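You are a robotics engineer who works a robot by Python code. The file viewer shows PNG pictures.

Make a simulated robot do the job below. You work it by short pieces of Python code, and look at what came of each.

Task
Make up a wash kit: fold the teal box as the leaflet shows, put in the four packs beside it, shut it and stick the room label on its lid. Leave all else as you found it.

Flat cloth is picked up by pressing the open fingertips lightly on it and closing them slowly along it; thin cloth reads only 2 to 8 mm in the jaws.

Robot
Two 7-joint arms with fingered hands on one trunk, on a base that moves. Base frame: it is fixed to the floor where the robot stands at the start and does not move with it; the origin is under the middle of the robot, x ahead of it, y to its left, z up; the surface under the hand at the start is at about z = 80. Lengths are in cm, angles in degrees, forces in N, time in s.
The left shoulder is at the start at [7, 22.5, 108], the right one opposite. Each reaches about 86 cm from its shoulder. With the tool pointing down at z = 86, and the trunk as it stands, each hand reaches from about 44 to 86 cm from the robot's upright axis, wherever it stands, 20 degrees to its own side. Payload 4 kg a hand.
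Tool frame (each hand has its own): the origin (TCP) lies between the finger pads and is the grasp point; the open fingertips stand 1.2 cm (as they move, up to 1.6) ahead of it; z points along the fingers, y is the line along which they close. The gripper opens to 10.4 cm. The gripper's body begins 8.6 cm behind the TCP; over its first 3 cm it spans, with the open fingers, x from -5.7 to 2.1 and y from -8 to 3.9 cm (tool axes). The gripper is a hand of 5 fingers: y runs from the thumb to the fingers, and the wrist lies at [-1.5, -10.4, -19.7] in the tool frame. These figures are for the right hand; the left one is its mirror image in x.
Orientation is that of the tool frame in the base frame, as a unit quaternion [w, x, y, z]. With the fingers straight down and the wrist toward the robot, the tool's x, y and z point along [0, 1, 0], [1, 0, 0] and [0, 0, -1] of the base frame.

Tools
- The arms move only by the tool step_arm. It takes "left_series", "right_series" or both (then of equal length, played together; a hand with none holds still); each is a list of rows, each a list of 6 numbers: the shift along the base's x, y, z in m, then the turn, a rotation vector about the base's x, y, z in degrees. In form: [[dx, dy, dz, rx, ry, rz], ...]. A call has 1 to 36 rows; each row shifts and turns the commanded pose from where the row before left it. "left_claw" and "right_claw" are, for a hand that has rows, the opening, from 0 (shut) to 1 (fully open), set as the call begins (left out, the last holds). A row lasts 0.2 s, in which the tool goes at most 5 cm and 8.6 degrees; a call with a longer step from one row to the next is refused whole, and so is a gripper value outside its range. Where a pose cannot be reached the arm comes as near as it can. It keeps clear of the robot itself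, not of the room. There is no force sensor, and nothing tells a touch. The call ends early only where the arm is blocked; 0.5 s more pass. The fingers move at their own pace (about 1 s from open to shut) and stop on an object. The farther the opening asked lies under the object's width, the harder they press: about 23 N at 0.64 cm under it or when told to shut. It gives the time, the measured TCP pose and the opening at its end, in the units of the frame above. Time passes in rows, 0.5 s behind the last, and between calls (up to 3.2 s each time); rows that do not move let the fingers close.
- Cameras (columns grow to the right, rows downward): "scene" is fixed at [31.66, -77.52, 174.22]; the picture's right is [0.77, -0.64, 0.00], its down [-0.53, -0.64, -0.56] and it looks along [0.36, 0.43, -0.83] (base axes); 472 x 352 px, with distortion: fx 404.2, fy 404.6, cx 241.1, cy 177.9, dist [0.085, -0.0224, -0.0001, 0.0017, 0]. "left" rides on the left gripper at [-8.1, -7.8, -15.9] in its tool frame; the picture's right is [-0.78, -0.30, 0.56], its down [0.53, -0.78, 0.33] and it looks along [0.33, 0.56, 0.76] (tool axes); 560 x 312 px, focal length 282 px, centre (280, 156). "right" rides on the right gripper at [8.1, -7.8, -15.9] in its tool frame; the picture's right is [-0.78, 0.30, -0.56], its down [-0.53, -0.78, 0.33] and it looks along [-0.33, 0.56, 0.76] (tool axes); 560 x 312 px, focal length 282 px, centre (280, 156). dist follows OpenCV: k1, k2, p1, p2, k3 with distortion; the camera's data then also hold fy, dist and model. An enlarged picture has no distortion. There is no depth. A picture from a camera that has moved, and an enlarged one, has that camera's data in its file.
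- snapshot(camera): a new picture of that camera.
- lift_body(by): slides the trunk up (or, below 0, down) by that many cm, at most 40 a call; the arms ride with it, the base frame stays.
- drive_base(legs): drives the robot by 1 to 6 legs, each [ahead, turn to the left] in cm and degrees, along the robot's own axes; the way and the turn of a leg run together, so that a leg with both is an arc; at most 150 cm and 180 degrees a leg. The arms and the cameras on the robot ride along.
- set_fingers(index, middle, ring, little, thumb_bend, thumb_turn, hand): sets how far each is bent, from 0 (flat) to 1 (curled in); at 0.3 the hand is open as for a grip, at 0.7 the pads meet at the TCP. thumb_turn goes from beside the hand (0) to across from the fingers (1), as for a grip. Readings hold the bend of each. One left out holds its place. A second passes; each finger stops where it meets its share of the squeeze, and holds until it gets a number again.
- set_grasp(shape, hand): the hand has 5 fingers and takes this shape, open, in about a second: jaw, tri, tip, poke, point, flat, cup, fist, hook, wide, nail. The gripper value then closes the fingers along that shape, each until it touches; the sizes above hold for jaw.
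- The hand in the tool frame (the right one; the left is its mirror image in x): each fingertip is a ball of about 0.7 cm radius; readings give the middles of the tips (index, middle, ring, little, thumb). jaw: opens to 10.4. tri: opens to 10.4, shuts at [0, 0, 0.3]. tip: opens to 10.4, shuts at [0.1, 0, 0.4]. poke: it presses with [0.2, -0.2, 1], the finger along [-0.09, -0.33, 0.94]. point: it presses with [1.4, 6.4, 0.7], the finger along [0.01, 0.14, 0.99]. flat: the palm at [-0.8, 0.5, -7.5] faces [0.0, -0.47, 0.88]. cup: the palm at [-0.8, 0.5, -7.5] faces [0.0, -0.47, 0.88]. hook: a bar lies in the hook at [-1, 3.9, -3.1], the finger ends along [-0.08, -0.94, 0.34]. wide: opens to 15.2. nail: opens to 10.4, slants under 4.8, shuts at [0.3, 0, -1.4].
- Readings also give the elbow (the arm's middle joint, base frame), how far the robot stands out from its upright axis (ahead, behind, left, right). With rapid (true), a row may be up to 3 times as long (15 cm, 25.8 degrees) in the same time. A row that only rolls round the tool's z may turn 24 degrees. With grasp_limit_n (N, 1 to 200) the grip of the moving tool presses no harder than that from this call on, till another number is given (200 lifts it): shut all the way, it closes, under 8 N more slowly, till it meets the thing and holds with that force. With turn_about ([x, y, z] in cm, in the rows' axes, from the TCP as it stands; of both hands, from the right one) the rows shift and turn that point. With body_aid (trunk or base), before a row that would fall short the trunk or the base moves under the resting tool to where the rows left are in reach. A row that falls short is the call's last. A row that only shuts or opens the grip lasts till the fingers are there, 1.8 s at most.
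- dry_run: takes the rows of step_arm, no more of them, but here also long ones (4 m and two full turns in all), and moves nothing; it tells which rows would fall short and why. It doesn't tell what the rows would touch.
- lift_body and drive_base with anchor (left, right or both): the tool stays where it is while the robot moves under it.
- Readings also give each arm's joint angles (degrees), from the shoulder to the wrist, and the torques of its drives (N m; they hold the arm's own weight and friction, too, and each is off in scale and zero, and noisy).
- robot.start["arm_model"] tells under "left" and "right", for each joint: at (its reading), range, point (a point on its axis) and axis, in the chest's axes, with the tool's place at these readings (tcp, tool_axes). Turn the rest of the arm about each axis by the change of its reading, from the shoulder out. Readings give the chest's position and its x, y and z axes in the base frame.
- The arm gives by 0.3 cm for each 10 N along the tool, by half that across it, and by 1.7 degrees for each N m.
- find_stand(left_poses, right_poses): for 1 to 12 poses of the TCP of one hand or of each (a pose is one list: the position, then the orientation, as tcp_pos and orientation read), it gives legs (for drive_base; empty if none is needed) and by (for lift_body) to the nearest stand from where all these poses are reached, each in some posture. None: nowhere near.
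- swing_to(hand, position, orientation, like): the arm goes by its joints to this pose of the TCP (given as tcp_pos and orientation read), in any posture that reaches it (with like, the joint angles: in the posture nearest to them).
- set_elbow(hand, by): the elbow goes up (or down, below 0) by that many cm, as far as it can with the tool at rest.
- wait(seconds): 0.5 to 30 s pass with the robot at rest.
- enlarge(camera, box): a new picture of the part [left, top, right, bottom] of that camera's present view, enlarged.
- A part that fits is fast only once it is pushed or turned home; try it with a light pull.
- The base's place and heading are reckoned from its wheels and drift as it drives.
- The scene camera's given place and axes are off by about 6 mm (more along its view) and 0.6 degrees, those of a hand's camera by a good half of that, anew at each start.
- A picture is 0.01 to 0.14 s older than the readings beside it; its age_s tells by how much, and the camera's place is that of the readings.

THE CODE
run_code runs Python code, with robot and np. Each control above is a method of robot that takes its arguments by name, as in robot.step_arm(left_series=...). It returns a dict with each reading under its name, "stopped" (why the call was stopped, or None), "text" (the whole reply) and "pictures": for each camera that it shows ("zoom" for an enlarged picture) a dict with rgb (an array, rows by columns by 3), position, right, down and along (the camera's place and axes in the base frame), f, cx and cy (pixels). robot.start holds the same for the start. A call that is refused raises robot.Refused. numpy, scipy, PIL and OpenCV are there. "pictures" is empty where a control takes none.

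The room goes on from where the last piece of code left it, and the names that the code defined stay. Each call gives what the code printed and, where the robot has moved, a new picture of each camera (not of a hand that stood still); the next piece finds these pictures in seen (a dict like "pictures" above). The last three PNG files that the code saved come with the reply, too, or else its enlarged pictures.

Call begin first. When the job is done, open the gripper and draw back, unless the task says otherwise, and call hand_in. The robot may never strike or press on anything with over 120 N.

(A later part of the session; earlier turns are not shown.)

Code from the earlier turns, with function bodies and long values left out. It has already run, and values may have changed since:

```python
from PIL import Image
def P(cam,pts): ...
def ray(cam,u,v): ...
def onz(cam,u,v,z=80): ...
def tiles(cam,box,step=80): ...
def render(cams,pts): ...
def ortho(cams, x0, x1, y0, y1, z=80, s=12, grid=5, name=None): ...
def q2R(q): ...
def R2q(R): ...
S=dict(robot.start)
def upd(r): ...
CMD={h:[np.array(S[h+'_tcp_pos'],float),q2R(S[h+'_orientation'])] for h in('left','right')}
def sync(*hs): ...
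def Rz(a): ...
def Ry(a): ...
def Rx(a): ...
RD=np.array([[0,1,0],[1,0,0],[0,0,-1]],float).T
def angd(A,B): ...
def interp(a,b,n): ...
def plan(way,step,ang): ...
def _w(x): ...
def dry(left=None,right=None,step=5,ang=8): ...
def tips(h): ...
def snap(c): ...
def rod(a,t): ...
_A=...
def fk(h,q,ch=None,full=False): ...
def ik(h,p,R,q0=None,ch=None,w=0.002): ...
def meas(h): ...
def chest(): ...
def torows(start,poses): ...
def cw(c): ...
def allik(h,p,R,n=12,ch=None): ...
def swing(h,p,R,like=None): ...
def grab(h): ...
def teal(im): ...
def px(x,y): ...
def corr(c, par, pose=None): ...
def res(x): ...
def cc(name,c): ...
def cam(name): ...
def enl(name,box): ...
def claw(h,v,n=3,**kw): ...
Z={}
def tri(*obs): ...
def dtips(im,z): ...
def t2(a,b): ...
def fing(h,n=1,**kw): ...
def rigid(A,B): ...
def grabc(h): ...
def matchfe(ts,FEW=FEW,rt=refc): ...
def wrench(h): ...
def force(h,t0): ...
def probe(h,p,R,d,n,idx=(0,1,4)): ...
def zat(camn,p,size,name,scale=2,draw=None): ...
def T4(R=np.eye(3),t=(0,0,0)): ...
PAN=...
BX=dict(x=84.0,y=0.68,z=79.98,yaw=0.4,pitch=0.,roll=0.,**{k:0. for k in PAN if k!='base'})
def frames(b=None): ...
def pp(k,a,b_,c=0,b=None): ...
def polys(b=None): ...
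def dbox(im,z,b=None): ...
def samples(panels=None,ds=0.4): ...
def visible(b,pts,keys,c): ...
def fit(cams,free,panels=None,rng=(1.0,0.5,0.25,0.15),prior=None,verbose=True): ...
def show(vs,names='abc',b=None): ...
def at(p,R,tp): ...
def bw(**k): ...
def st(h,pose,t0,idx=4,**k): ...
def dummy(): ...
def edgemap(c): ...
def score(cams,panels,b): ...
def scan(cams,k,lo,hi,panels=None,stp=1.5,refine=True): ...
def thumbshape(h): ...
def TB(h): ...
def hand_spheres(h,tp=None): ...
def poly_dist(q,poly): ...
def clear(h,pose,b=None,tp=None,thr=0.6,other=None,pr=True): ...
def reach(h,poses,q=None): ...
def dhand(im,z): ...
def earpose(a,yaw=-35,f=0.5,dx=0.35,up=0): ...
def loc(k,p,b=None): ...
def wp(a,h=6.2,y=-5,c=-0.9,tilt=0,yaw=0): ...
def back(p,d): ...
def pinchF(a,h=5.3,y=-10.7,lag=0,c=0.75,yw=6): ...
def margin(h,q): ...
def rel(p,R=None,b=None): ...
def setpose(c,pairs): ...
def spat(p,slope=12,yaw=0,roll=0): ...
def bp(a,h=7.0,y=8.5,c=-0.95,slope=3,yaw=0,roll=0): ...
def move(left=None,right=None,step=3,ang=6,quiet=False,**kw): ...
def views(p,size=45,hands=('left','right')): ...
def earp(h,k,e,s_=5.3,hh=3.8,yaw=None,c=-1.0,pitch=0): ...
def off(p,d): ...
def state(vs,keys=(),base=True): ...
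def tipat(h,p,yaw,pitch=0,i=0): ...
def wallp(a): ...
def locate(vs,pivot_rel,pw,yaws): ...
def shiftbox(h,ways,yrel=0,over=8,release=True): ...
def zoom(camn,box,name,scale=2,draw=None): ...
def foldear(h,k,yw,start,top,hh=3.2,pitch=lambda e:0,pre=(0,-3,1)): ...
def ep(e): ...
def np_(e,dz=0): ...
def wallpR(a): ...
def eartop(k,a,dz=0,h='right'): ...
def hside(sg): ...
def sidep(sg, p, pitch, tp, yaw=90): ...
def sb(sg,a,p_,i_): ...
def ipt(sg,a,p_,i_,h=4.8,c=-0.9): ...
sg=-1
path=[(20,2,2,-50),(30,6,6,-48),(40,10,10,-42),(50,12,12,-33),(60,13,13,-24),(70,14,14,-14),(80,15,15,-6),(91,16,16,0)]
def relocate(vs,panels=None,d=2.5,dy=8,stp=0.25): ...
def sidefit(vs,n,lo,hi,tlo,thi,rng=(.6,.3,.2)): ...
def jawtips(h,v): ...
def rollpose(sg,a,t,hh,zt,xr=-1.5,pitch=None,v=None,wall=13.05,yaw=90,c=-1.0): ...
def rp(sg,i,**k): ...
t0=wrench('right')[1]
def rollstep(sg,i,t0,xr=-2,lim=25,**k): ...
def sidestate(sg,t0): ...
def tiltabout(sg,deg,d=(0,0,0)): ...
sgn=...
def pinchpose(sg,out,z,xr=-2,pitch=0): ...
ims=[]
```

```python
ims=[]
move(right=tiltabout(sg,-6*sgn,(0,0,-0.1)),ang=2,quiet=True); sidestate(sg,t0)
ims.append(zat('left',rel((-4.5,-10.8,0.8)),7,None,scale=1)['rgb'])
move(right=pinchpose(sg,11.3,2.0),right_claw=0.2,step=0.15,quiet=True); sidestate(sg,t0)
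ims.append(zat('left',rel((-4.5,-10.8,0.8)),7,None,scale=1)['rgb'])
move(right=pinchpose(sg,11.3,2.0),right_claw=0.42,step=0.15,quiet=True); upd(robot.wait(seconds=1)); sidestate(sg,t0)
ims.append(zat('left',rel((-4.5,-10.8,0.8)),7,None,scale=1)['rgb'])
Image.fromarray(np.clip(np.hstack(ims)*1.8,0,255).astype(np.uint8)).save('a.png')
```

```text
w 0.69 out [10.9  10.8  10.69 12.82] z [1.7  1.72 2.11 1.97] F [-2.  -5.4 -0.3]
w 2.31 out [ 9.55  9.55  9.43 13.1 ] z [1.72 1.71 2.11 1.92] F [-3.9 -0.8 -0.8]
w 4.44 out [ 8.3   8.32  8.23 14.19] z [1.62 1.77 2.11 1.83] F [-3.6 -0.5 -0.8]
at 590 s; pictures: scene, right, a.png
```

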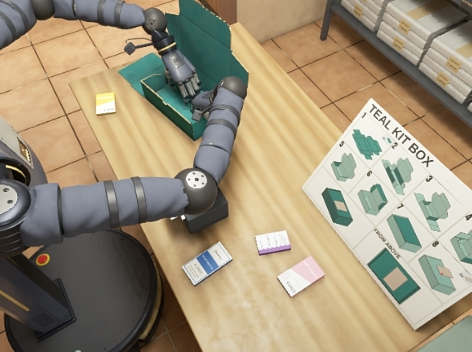

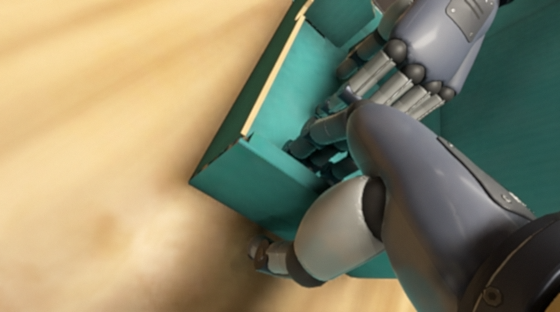

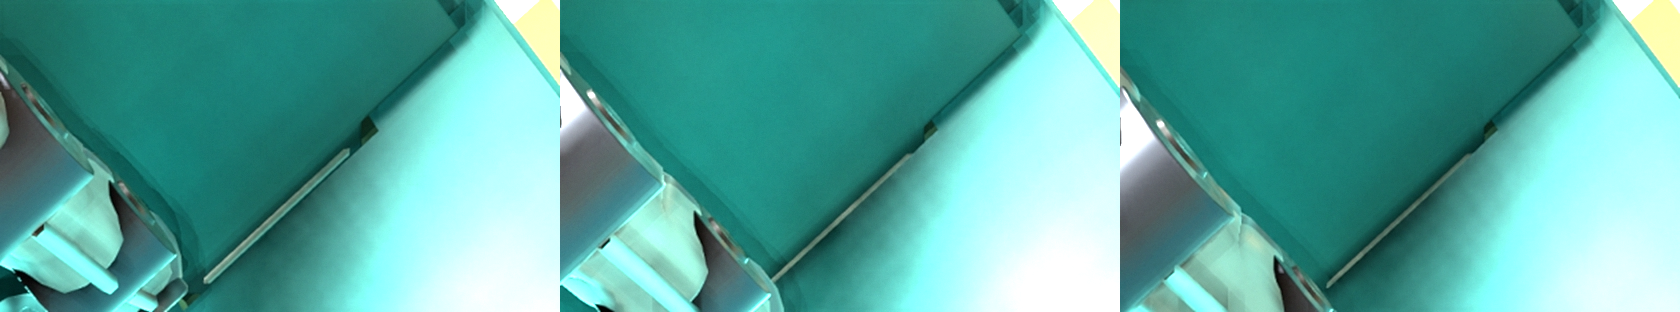

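```python
import inspect
print(BX)
print(meas('right')); print(meas('left'))
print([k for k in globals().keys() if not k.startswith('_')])
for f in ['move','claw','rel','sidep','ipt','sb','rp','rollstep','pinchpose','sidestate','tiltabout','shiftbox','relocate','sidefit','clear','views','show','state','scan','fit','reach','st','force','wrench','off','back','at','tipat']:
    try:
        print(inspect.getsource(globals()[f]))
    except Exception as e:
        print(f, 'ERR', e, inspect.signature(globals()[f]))
```

```text
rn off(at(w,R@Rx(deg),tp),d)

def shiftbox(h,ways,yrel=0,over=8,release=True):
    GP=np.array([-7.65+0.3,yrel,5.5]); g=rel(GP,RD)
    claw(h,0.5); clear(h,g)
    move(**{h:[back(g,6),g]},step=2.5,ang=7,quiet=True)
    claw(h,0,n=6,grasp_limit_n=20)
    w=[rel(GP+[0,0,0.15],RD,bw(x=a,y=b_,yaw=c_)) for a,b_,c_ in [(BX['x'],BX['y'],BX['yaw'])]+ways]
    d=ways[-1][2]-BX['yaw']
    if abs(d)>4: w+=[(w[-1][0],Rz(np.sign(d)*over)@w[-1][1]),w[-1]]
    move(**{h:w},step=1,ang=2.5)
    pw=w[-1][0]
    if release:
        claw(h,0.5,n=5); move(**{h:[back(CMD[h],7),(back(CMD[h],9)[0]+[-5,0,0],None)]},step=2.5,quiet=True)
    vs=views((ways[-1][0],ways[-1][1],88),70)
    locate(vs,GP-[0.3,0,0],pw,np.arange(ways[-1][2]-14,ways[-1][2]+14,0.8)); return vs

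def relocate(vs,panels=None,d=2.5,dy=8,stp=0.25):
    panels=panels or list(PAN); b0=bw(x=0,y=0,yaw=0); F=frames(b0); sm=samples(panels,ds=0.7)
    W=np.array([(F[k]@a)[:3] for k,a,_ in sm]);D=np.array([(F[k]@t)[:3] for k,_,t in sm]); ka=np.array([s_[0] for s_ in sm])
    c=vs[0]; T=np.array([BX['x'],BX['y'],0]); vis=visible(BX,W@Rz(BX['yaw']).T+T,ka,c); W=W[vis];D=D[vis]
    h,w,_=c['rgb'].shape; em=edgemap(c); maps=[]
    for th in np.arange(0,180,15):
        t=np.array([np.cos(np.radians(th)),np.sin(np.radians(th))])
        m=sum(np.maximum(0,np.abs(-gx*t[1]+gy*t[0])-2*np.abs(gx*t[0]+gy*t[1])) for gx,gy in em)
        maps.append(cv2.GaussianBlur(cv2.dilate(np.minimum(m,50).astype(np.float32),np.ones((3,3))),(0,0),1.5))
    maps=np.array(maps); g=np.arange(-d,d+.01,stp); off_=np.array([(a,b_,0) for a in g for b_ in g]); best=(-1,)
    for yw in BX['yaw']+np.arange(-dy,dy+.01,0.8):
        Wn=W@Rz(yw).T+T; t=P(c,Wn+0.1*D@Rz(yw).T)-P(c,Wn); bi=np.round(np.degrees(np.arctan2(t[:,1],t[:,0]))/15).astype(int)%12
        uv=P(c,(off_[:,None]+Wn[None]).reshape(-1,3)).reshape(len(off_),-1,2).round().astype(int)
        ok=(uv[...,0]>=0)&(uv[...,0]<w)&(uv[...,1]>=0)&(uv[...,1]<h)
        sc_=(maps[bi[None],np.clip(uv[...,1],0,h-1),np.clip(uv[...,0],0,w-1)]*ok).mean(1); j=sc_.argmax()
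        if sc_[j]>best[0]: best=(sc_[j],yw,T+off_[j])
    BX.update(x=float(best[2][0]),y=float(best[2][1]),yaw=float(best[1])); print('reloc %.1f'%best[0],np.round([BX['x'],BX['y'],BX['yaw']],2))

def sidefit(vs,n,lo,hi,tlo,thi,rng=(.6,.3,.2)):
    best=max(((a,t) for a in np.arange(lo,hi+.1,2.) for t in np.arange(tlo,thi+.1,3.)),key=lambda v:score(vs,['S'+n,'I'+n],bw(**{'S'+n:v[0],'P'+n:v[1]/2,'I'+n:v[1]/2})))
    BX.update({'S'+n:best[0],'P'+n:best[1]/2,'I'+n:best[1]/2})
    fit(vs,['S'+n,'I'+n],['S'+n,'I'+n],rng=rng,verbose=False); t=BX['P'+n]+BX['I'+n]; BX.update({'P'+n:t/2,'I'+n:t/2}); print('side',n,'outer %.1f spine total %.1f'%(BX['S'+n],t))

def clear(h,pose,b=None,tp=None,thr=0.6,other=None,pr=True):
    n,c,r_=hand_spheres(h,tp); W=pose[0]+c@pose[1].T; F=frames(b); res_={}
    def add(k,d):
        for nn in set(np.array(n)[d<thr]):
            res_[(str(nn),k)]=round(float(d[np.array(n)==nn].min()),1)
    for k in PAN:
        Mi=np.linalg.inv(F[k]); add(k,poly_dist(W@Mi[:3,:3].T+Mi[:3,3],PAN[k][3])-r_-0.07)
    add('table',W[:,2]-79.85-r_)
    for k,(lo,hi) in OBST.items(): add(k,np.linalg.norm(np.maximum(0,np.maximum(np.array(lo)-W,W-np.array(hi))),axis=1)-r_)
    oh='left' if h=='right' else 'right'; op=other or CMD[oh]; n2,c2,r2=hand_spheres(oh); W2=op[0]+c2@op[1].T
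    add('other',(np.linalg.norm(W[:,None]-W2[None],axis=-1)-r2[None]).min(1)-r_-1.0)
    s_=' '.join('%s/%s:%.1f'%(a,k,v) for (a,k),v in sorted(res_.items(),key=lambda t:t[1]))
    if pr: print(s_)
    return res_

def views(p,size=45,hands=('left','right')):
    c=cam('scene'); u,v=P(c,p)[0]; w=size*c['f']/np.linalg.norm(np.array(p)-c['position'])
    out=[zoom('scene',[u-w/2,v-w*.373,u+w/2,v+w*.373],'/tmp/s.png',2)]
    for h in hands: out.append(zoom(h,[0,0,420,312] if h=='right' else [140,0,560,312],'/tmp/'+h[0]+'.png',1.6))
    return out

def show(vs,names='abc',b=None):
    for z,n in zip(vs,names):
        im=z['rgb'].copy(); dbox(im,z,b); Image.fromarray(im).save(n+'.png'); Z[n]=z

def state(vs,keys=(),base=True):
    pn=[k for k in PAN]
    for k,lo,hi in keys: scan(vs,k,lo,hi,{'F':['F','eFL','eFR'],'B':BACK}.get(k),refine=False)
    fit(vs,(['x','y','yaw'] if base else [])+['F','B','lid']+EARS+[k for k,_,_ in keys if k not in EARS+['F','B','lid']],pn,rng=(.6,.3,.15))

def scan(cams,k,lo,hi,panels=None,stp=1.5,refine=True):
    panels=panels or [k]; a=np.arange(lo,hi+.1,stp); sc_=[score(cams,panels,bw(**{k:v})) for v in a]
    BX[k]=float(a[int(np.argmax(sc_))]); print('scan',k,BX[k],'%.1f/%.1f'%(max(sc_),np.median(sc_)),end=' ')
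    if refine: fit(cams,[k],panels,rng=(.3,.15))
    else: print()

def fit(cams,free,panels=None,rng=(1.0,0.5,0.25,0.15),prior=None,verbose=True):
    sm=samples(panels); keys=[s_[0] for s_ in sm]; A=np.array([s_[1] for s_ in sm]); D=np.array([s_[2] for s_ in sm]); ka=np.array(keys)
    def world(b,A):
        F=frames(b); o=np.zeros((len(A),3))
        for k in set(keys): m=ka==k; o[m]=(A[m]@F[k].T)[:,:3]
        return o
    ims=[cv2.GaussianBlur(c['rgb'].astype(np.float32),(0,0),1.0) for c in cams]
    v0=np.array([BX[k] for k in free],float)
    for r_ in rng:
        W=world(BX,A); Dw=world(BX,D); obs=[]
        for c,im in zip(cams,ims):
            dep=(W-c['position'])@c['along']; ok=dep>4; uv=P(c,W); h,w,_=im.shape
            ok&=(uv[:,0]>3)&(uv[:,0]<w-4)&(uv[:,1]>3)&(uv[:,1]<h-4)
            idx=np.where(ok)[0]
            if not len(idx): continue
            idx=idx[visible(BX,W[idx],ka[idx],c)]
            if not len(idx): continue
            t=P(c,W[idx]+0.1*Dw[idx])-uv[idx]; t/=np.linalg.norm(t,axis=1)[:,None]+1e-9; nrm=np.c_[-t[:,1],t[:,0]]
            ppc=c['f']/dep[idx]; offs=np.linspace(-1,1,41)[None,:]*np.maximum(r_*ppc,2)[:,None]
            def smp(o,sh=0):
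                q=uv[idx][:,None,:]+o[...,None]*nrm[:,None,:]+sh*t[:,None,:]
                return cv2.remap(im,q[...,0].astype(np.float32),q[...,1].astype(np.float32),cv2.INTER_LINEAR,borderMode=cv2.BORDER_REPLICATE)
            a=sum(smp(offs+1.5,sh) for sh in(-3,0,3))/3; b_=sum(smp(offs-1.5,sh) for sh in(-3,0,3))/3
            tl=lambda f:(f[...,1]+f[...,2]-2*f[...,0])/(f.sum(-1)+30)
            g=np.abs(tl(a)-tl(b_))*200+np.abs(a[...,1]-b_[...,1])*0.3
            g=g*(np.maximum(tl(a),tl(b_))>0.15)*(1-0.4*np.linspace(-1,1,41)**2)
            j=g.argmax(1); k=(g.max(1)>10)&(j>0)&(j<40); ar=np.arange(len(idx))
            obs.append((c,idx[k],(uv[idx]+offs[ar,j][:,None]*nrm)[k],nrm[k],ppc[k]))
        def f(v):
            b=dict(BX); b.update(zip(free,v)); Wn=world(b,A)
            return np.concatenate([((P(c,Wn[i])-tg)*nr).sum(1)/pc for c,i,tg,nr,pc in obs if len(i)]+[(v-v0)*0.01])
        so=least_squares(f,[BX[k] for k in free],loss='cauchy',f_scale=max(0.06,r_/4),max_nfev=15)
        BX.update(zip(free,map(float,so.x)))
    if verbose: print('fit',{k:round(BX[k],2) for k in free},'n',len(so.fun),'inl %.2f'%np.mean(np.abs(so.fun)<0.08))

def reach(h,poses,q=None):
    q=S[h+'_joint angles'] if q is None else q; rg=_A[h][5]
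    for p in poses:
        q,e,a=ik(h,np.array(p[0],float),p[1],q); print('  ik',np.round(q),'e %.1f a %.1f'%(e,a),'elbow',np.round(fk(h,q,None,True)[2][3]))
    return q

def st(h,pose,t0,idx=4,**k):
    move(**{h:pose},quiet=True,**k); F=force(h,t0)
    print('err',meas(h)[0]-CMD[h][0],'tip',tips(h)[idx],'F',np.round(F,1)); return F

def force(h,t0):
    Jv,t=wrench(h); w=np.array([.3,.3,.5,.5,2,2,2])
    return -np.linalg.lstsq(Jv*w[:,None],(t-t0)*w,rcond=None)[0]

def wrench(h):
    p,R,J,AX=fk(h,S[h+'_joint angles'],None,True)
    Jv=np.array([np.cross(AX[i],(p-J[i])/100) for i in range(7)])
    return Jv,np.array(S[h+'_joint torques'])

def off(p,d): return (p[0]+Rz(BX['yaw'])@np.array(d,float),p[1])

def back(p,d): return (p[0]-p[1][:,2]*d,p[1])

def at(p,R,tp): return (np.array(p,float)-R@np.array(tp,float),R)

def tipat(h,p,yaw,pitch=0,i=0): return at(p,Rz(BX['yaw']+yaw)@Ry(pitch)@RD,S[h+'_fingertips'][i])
at 590 s; pictures: none, as the robot has not moved
```

```python
BX.update(SR=90,PR=90,IR=90,eFR=90,eBR=90)
p,R=CMD['right']
move(right=(p+[0,0,8.5],R),step=1.2)
print(S['left_joint angles'])
vs=views(rel((0,0,5)),60); show(vs)
```

```text
right at [75.76  0.79 90.5 ] err [ 0.01  0.04 -0.33] ang 0.4 q [83, 18, -80, 68, 111, -72, -56]
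[76.3, 45.0, -87.4, 83.2, 110.7, -56.3, -53.8]
at 592 s; pictures: scene, right, a.png, b.png, c.png
```

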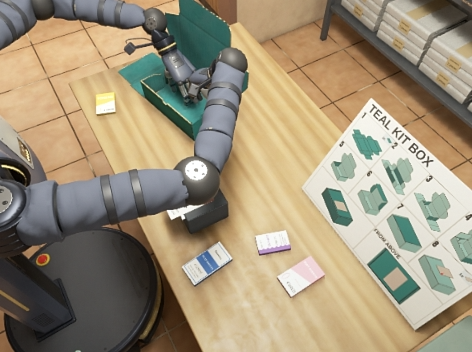

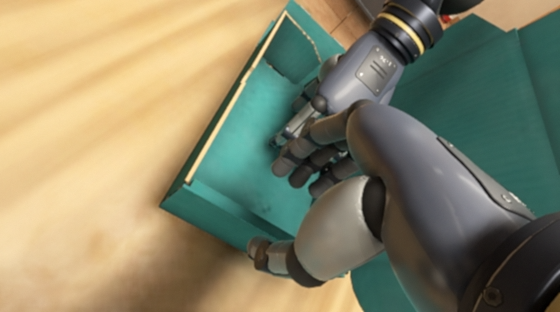

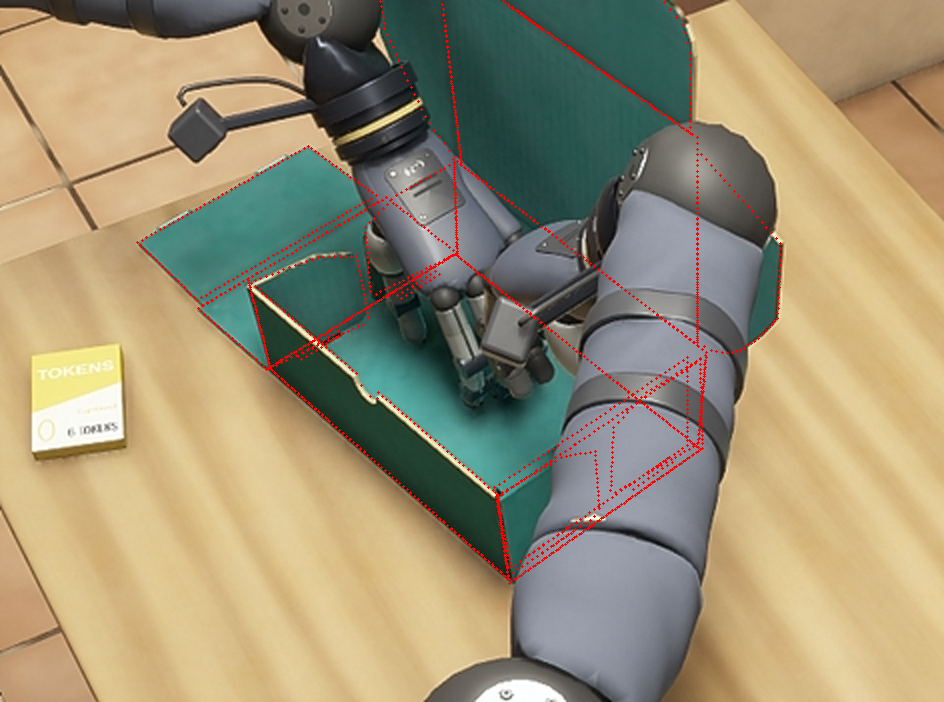

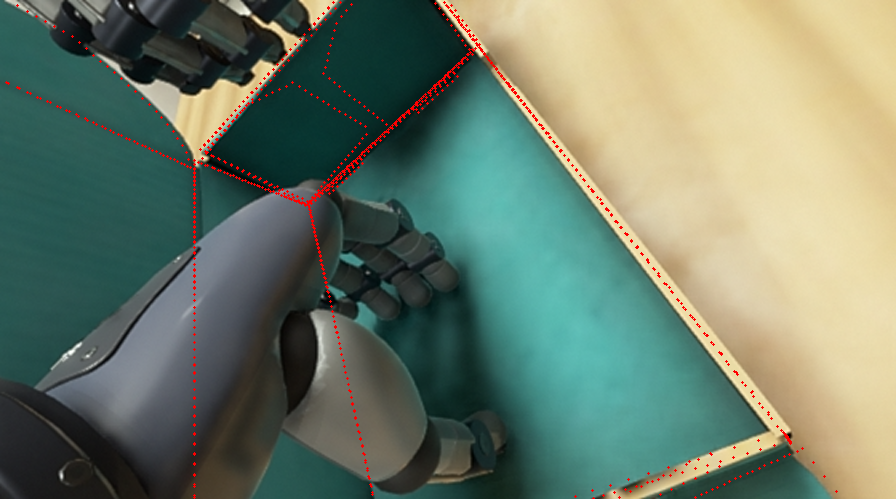

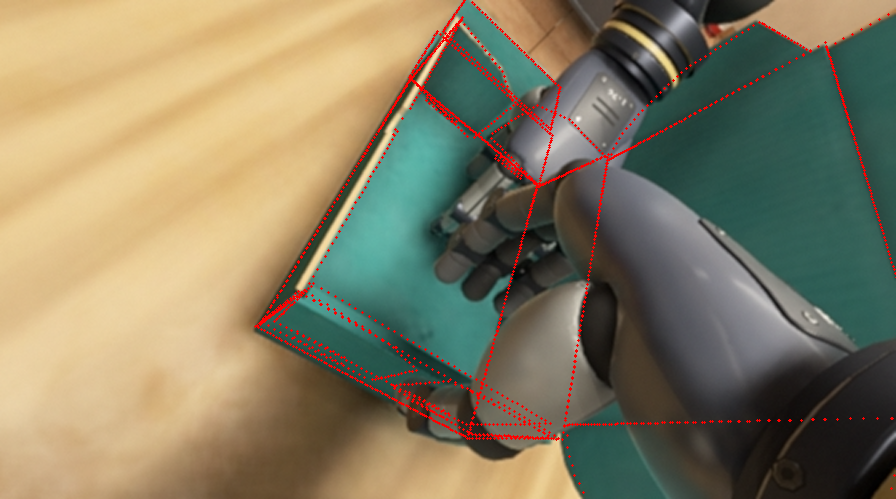

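```python
z=zat('left',rel((0,-11.3,1)),22,'a.png',2)
Z['a']=z
# reach check for left arm for several box poses
def chk(b,h='left',sg=1):
    old=dict(BX); BX.update(b)
    THl=np.array([0,-3.71,0.29])
    poses=[sidep(sg,(-0.5,30.5,1.25),-46,THl),sidep(sg,(-0.5,25,1.25),-46,THl)]
    poses+=[sidep(sg,(-2.5,*ipt(sg,a,p_,i_)),pt,THl,yaw=85) for a,p_,i_,pt in path[::2]+path[-1:]]
    poses+=[rp(sg,i,xr=-2)[0] for i in (0,4,7,10,13)]+[pinchpose(sg,11.2,2.0)]
    q=np.array(S[h+'_joint angles']); out=[]
    for p in poses:
        q,e,a=ik(h,p[0],p[1],q); out.append('%.1f/%.0f'%(e,a))
    print(b,out,np.round(q)); BX.update(old)
for b in [dict(x=75.45,y=12.2,yaw=11.4),dict(x=75.45,y=8,yaw=15),dict(x=74,y=8,yaw=20),dict(x=75.3,y=4,yaw=20),dict(x=75.3,y=0.4,yaw=22),dict(x=72,y=12,yaw=15)]:
    chk(b)
```

```text
{'x': 75.45, 'y': 12.2, 'yaw': 11.4} ['0.0/0', '0.0/0', '0.0/0', '0.0/0', '0.0/0', '0.0/0', '0.0/0', '0.0/0', '0.0/0', '0.0/0', '0.0/0', '0.0/0', '0.0/0'] [ 56.  54. -58.  92.  99. -69. -51.]
{'x': 75.45, 'y': 8, 'yaw': 15} ['0.0/0', '0.0/0', '0.0/0', '0.0/0', '0.0/0', '0.0/0', '0.0/0', '0.0/0', '0.0/0', '0.0/0', '0.0/0', '0.0/0', '0.0/0'] [ 56.  52. -60.  98.  93. -65. -39.]
{'x': 74, 'y': 8, 'yaw': 20} ['0.0/0', '0.0/0', '0.0/0', '0.0/0', '0.0/0', '0.0/0', '0.0/0', '0.0/0', '0.0/0', '0.0/0', '0.0/0', '0.0/0', '0.0/0'] [ 53.  55. -59. 106.  88. -62. -30.]
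{'x': 75.3, 'y': 4, 'yaw': 20} ['0.0/0', '0.0/0', '0.0/0', '0.0/0', '0.0/0', '0.0/0', '0.0/0', '0.0/0', '0.0/0', '0.0/0', '0.0/0', '0.0/0', '0.0/0'] [ 57.  49. -63. 103.  84. -62. -25.]
{'x': 75.3, 'y': 0.4, 'yaw': 22} ['0.0/0', '0.0/0', '0.0/0', '0.0/0', '0.0/0', '0.0/0', '0.0/0', '0.0/0', '0.0/0', '0.0/0', '0.0/0', '0.0/0', '0.0/0'] [ 58.  45. -66. 105.  79. -61. -16.]
{'x': 72, 'y': 12, 'yaw': 15} ['0.0/0', '0.0/0', '0.0/0', '0.0/0', '0.0/0', '0.0/0', '0.0/0', '0.0/0', '0.0/0', '0.0/0', '0.0/0', '0.0/0', '0.0/0'] [ 49.  60. -54. 104.  95. -65. -42.]
at 592 s; pictures: a.png
```

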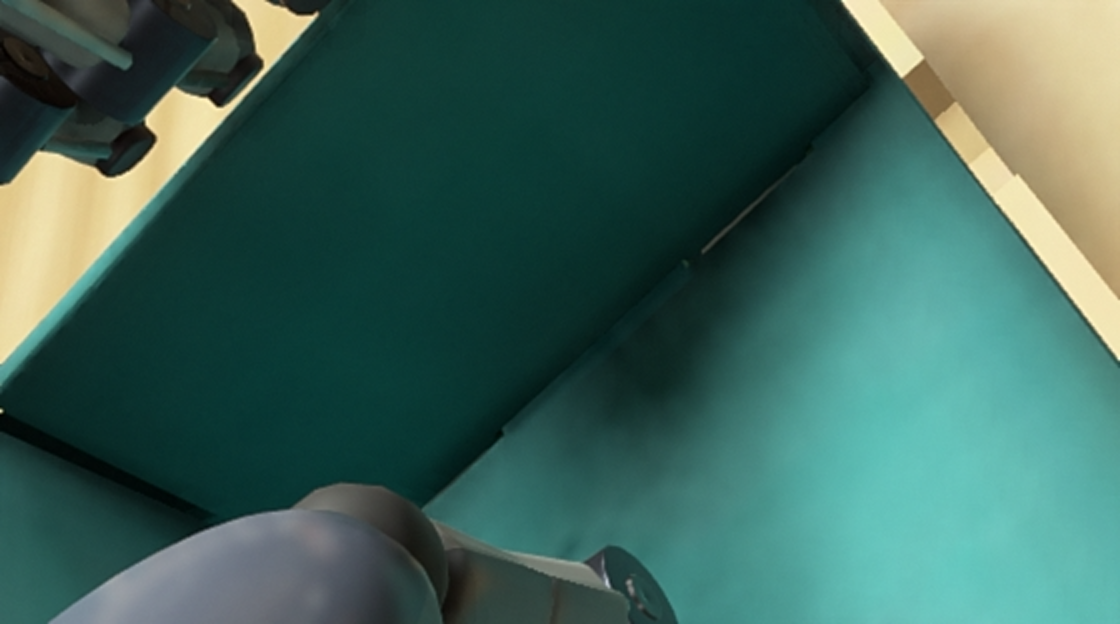

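```python
z=zat('scene',(66,39,80),45,'a.png',2); Z['a']=z
for uv in [(5,283),(100,247),(155,227),(720,3)]:
    print(onz(vs[0],*uv,79.85))
print(rel((-7.4,27.65,0)),rel((7.4,27.65,0)))
```

```text
[54.1  39.04 79.85]
[60.75 38.95 79.85]
[64.65 38.82 79.85]
[109.93  39.23  79.85]
[62.72 37.86 79.98] [77.23 40.79 79.98]
at 592 s; pictures: a.png
```

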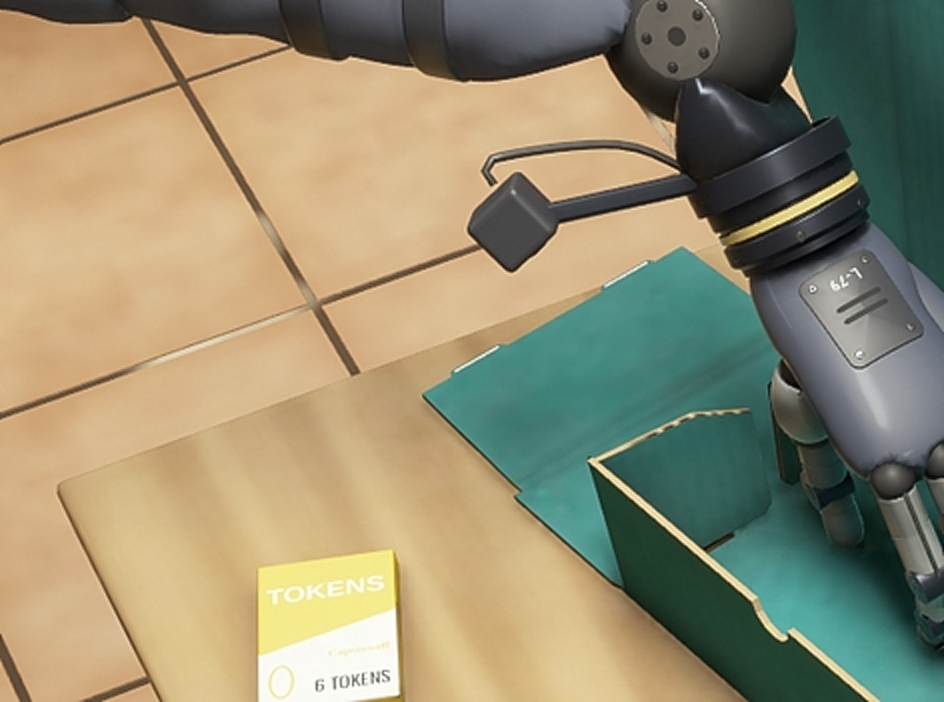

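```python
p,R=CMD['right']; move(right=(p+[-1,-5,3],R),step=2,quiet=True)
p,R=CMD['left']; print(p,meas('left')[0])
p1=np.array([p[0],p[1],80.75])
d=Rz(BX['yaw'])@np.array([0,3.6,0])
move(left=[(p1,R),(p1+d,R)],step=0.6)
BX['x']+=d[0]; BX['y']+=d[1]
vs=views(rel((0,6,5)),60); relocate(vs,d=3.5,dy=5); fit(vs,['x','y','yaw'],list(PAN),rng=(.6,.3,.15)); show(vs)
```

```text
[74.97 16.2  79.58] [75.18 15.89 81.45]
left at [74.63 19.35 81.46] err [ 0.38 -0.38  0.71] ang 0.5 q [75, 49, -86, 84, 112, -58, -58]
reloc 23.7 [75.5  12.25 12.05]
fit {'x': 75.51, 'y': 12.24, 'yaw': 11.51} n 717 inl 0.70
at 596 s; pictures: scene, right, left, a.png, b.png, c.png
```

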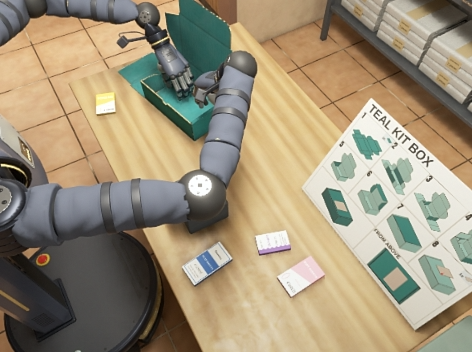

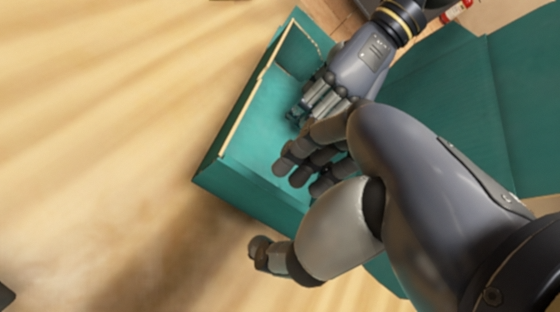

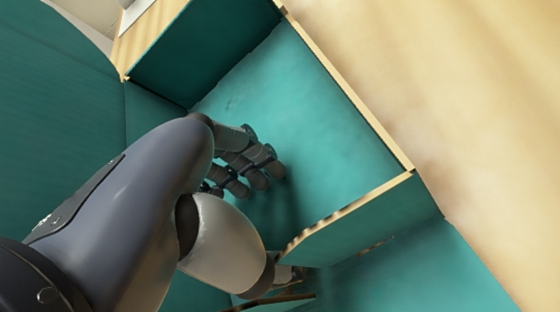

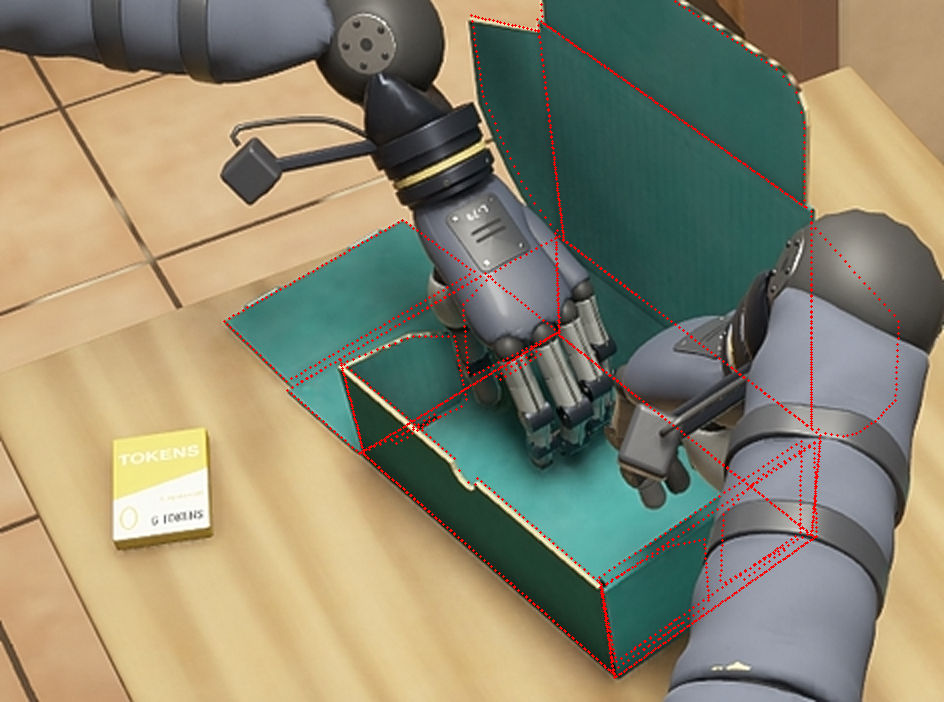

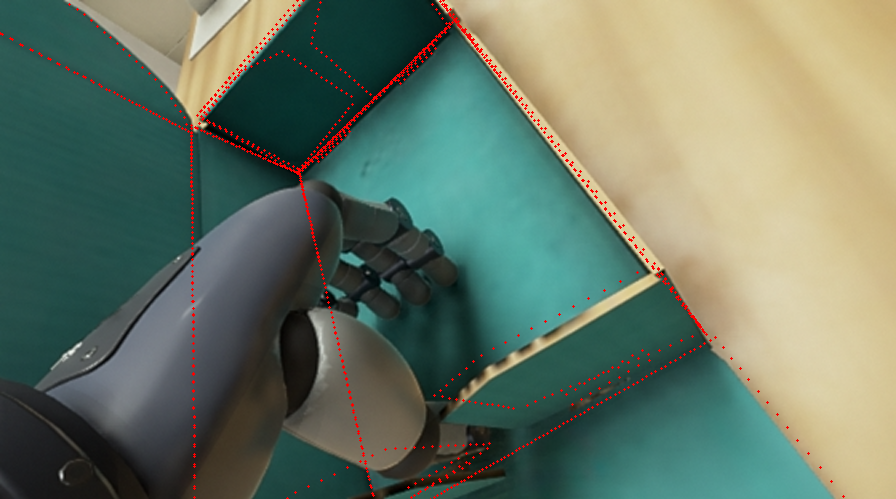

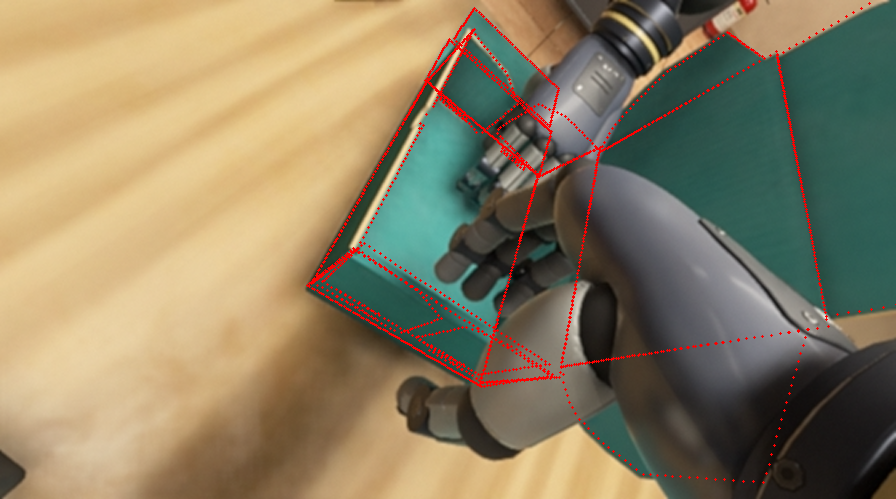

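```python
p,R=CMD['left']
d=Rz(BX['yaw'])@np.array([0,-3.6,0])
move(left=[(p+[0,0,1.4],R),(p+d+[0,0,1.4],R),(p+d+[0,0,9],R)],step=1.2)
vs=views(rel((0,8,5)),40)
scan(vs,'eFL',60,110); scan(vs,'eBL',50,110)
show(vs)
```

```text
left at [75.1  16.35 89.76] err [0.12 0.15 0.01] ang 0.4 q [84, 47, -85, 87, 113, -64, -48]
scan eFL 96.0 84.3/35.6 fit {'eFL': 96.01} n 95 inl 0.75
scan eBL 86.0 37.5/16.6 fit {'eBL': 86.84} n 46 inl 0.65
at 598 s; pictures: scene, left, a.png, b.png, c.png
```

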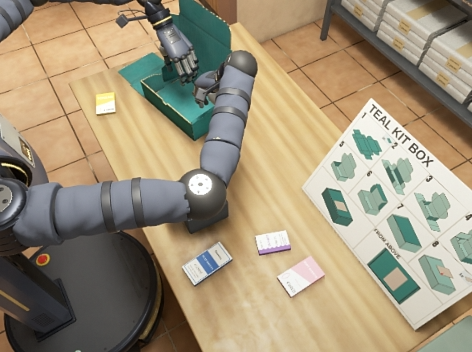

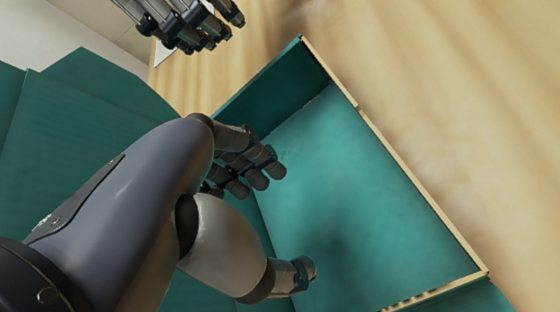

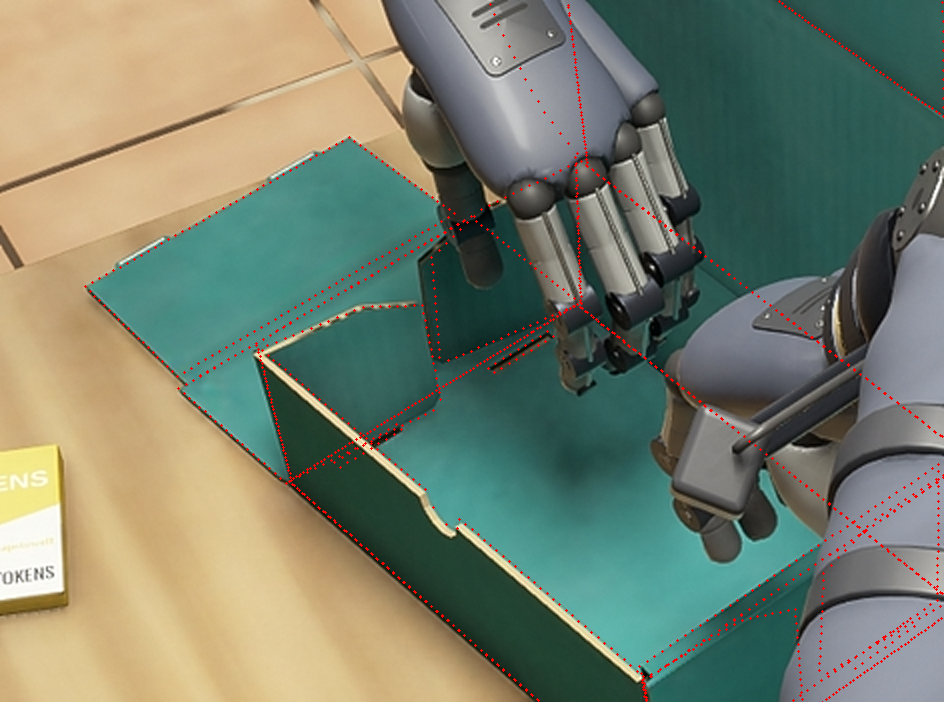

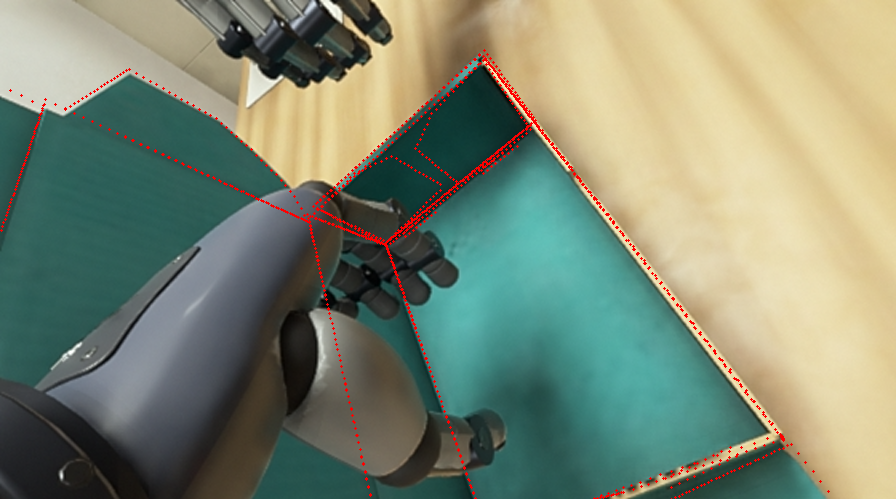

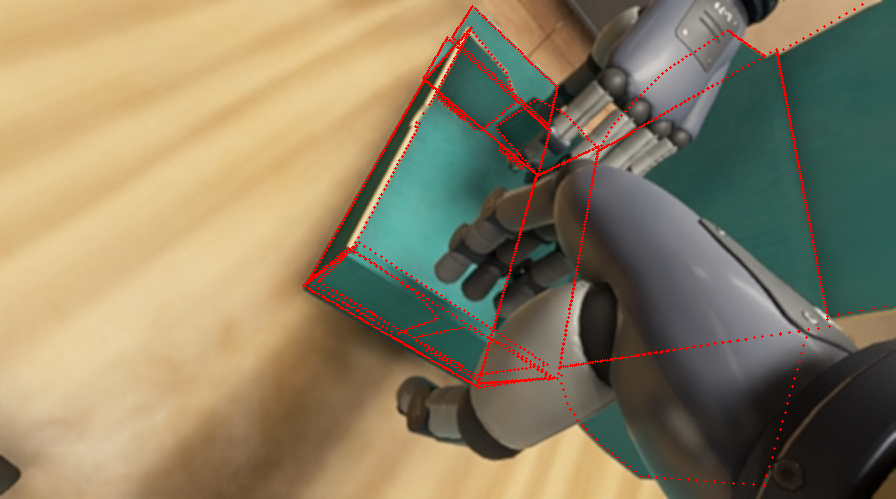

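```python
THl=np.array(S['left_fingertips'][4]); print(THl)
p,R=CMD['left']
pre=sidep(1,(-0.5,33,10),-30,THl)
print(pre[0]); clear('left',pre)
move(left=[(p+[-1,3,7],R),(pre[0]+[0,-5,5],Rz(BX['yaw']-90)@Ry(-15)@RD),pre],step=2.5,ang=5)
g=pinchpose(-1,11.8,5.0,xr=-1.5)
clear('right',g)
move(right=[(g[0]+[0,0,6],g[1]),g],step=2)
claw('right',0,n=5,grasp_limit_n=12); print(S['right_grip_width'])
d=Rz(BX['yaw'])@np.array([0,3.6,0])
move(right=[(g[0]+[0,0,0.1],g[1]),(g[0]+d+[0,0,0.1],g[1]),(g[0]+d,g[1])],step=0.6)
claw('right',0.42,n=4)
move(right=(g[0]+d+[0,0,6],g[1]),step=2)
BX['x']+=d[0]; BX['y']+=d[1]
vs=views(rel((0,6,5)),60); relocate(vs,d=2,dy=5); fit(vs,['x','y','yaw'],list(PAN),rng=(.6,.3,.15)); show(vs)
```

```text
[ 0.05 -3.58  0.25]
[68.98 41.55 91.99]

left at [69.22 41.77 91.87] err [ 0.24  0.22 -0.12] ang 0.4 q [65, 72, -70, 63, 153, -86, -96]

right at [76.46  0.56 85.08] err [ 0.06  0.18 -0.25] ang 0.5 q [79, 18, -82, 66, 110, -70, -60]
0.41
right at [75.55  3.97 85.07] err [-0.12  0.07 -0.26] ang 0.4 q [79, 14, -82, 65, 108, -68, -57]
right at [75.67  3.92 91.02] err [-0.    0.01 -0.31] ang 0.4 q [85, 14, -80, 66, 110, -72, -54]
reloc 26.3 [75.29 15.27  8.11]
fit {'x': 75.46, 'y': 15.36, 'yaw': 8.03} n 1015 inl 0.71
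at 612 s; pictures: scene, right, left, a.png, b.png, c.png
```

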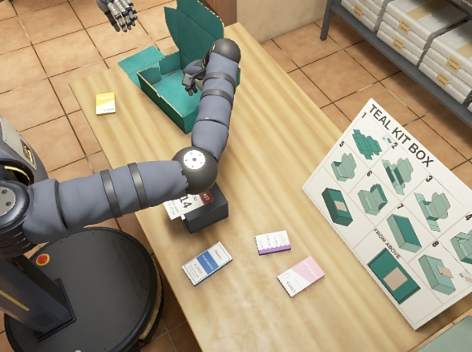

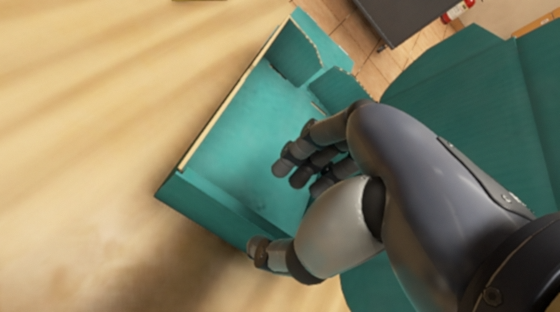

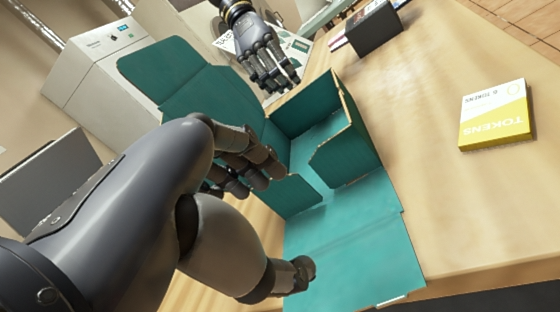

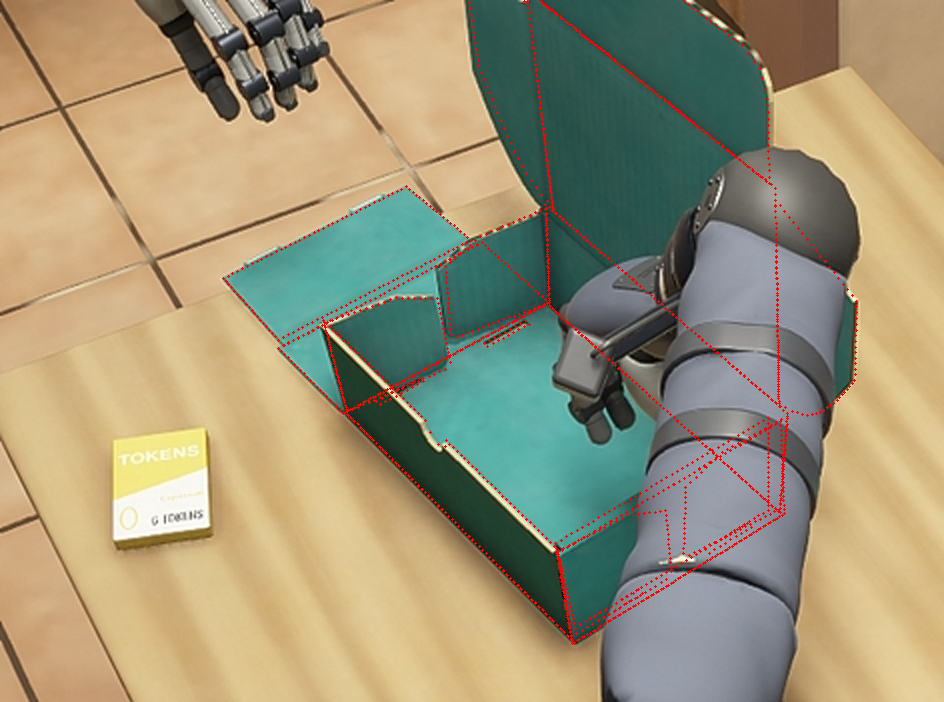

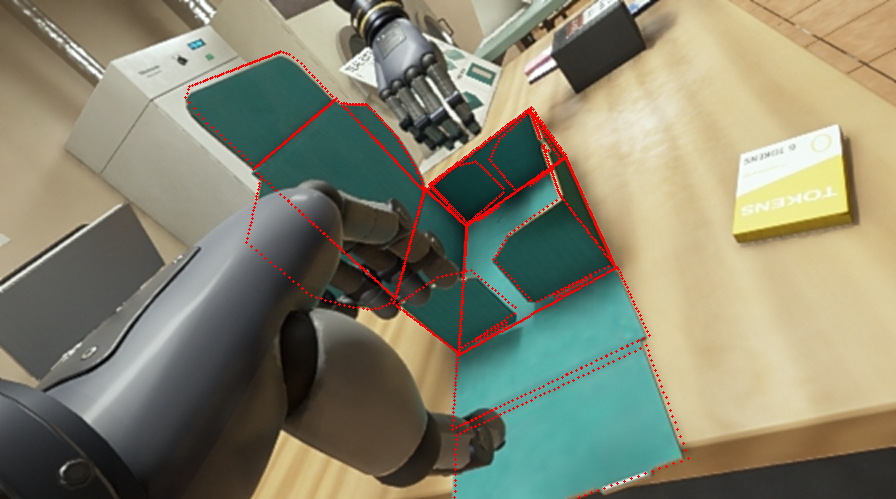

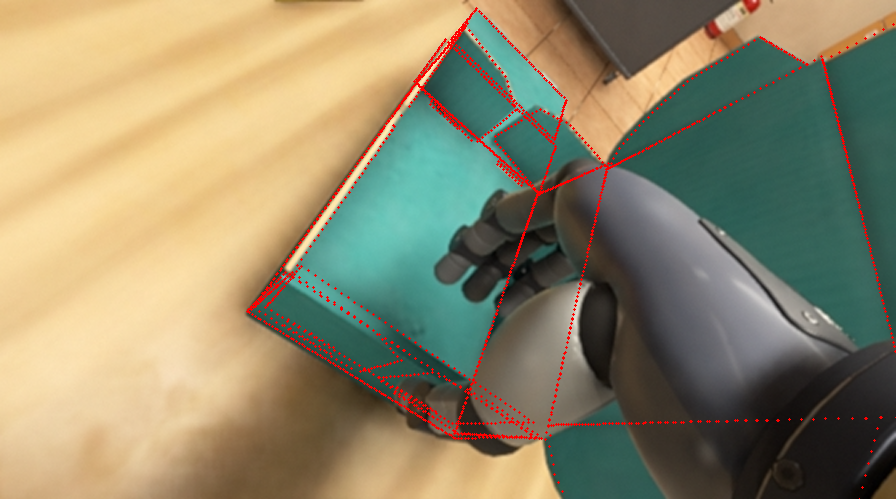

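```python
print('cart wheel',onz(vs[2],612,80,0)); print(_A['left'][5])
claw('right',0.55,n=3)
hp=rel((-1.2,-4.4,1.4),Rz(85)@RD); clear('right',hp)
move(right=[(hp[0]+[0,0,10],hp[1]),hp,(hp[0]+[0,0,-1.3],hp[1])],step=1.8)
sg=1
poses=[sidep(sg,(-1.5,31,2),-44,THl,yaw=85),sidep(sg,(-1.5,31,-1.7),-46,THl,yaw=85),sidep(sg,(-1.5,25.5,-1.7),-46,THl,yaw=85),sidep(sg,(-1.5,25.3,0.5),-46,THl,yaw=85)]
poses+=[sidep(sg,(-2.5,*ipt(sg,a,p_,i_)),pt,THl,yaw=85) for a,p_,i_,pt in path]
q=reach('left',poses)
for p in poses[:4]: print(p[0]); clear('left',p)
for p,(a,p_,i_,pt) in zip(poses[4:],path): clear('left',p,sb(sg,a,p_,i_))
```

```text
cart wheel [122.72 242.3    0.  ]
[[ -66.  170.]
 [ -23.  147.]
 [-147.  147.]
 [   2.  144.]
 [-164.  164.]
 [-115.  115.]
 [-172.  172.]]
midT/base:0.1 indT/base:0.2 thT/base:0.3 midT/table:0.3 indT/table:0.4 thT/table:0.5 rinT/base:0.6
right at [75.01 11.2  81.5 ] err [0.13 0.36 1.42] ang 0.5 q [76, 6, -85, 62, 102, -58, -45]
  ik [  41.   52.  -21.   37.  131. -105. -100.] e 0.0 a 0.0 elbow [41. 48. 96.]
  ik [  46.   46.  -17.   23.  122. -111. -108.] e 0.0 a 0.0 elbow [44. 46. 96.]
  ik [  33.   45.  -10.   46.  125. -100.  -98.] e 0.0 a 0.0 elbow [40. 46. 92.]
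  ik [ 31.  46.  -8.  50. 126. -99. -94.] e 0.0 a 0.0 elbow [40. 46. 92.]
  ik [ 28.  47.  -2.  58. 129. -99. -88.] e 0.0 a 0.0 elbow [38. 46. 92.]
  ik [ 27.  48.  -1.  65. 128. -95. -82.] e 0.0 a 0.0 elbow [38. 47. 92.]
  ik [ 28.  50.  -4.  73. 126. -90. -76.] e 0.0 a 0.0 elbow [38. 48. 93.]
  ik [ 33.  54. -11.  81. 122. -85. -69.] e 0.0 a 0.0 elbow [38. 49. 95.]
  ik [ 40.  57. -22.  86. 117. -81. -62.] e 0.0 a 0.0 elbow [39. 50. 98.]
  ik [ 53.  59. -38.  91. 112. -78. -54.] e 0.0 a 0.0 elbow [ 41.  50. 101.]
  ik [ 65.  58. -52.  93. 109. -76. -47.] e 0.0 a 0.0 elbow [ 44.  49. 104.]
  ik [ 73.  54. -63.  94. 105. -75. -41.] e 0.0 a 0.0 elbow [ 46.  48. 106.]
[70.13 43.5  84.65]

[70.11 43.59 81.03]
thT/table:-2.3 th3/table:-2.2 th2/table:-2.2 th1/table:0.0
[70.88 38.15 81.03]
thT/table:-2.3 th3/table:-2.2 th2/table:-2.2 th2/IL:-0.4 th1/table:0.0 th3/IL:0.2
[70.91 37.95 83.23]
thT/IL:-0.3 th3/IL:-0.2 th2/IL:-0.2 thT/table:-0.1 th3/table:0.0 th2/table:0.0
th2/IL:0.0 thT/IL:0.1 th3/IL:0.4
thT/IL:0.1
thT/IL:0.1
thT/IL:0.1
thT/IL:0.1
thT/IL:0.1
thT/IL:0.1
thT/IL:0.1
at 616 s; pictures: scene, right
```

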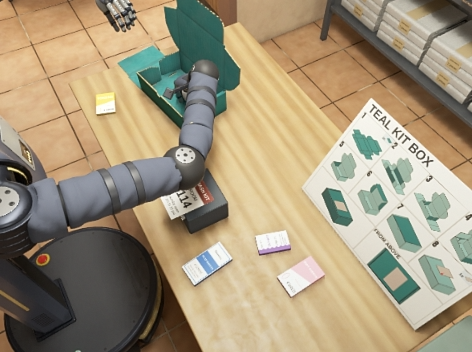

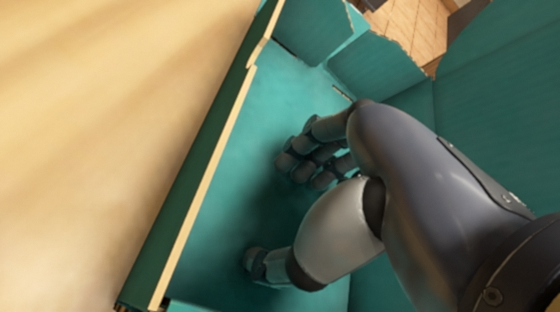

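```python
sg=1
w=[sidep(sg,(-2,30,3),-40,THl,yaw=80),sidep(sg,(-2,29.6,-1.3),-44,THl,yaw=80)]
ok=move(left=w,step=1.5,ang=3)
if ok:
    ok=move(left=[sidep(sg,(-2,25.9,-1.3),-46,THl,yaw=80)],step=1,ang=3)
print(loc('base',tips('left')[4]))
vs=views(rel((0,20,2)),45); show(vs)
```

```text
left at [70.26 42.17 81.36] err [0.23 0.07 0.01] ang 0.7 q [39, 58, -42, 44, 152, -92, -107]
left at [70.71 38.87 81.4 ] err [ 0.19  0.35 -0.03] ang 0.6 q [32, 56, -31, 52, 147, -88, -103]
[-1.71 26.5  -1.68]
at 620 s; pictures: scene, left, a.png, b.png, c.png
```

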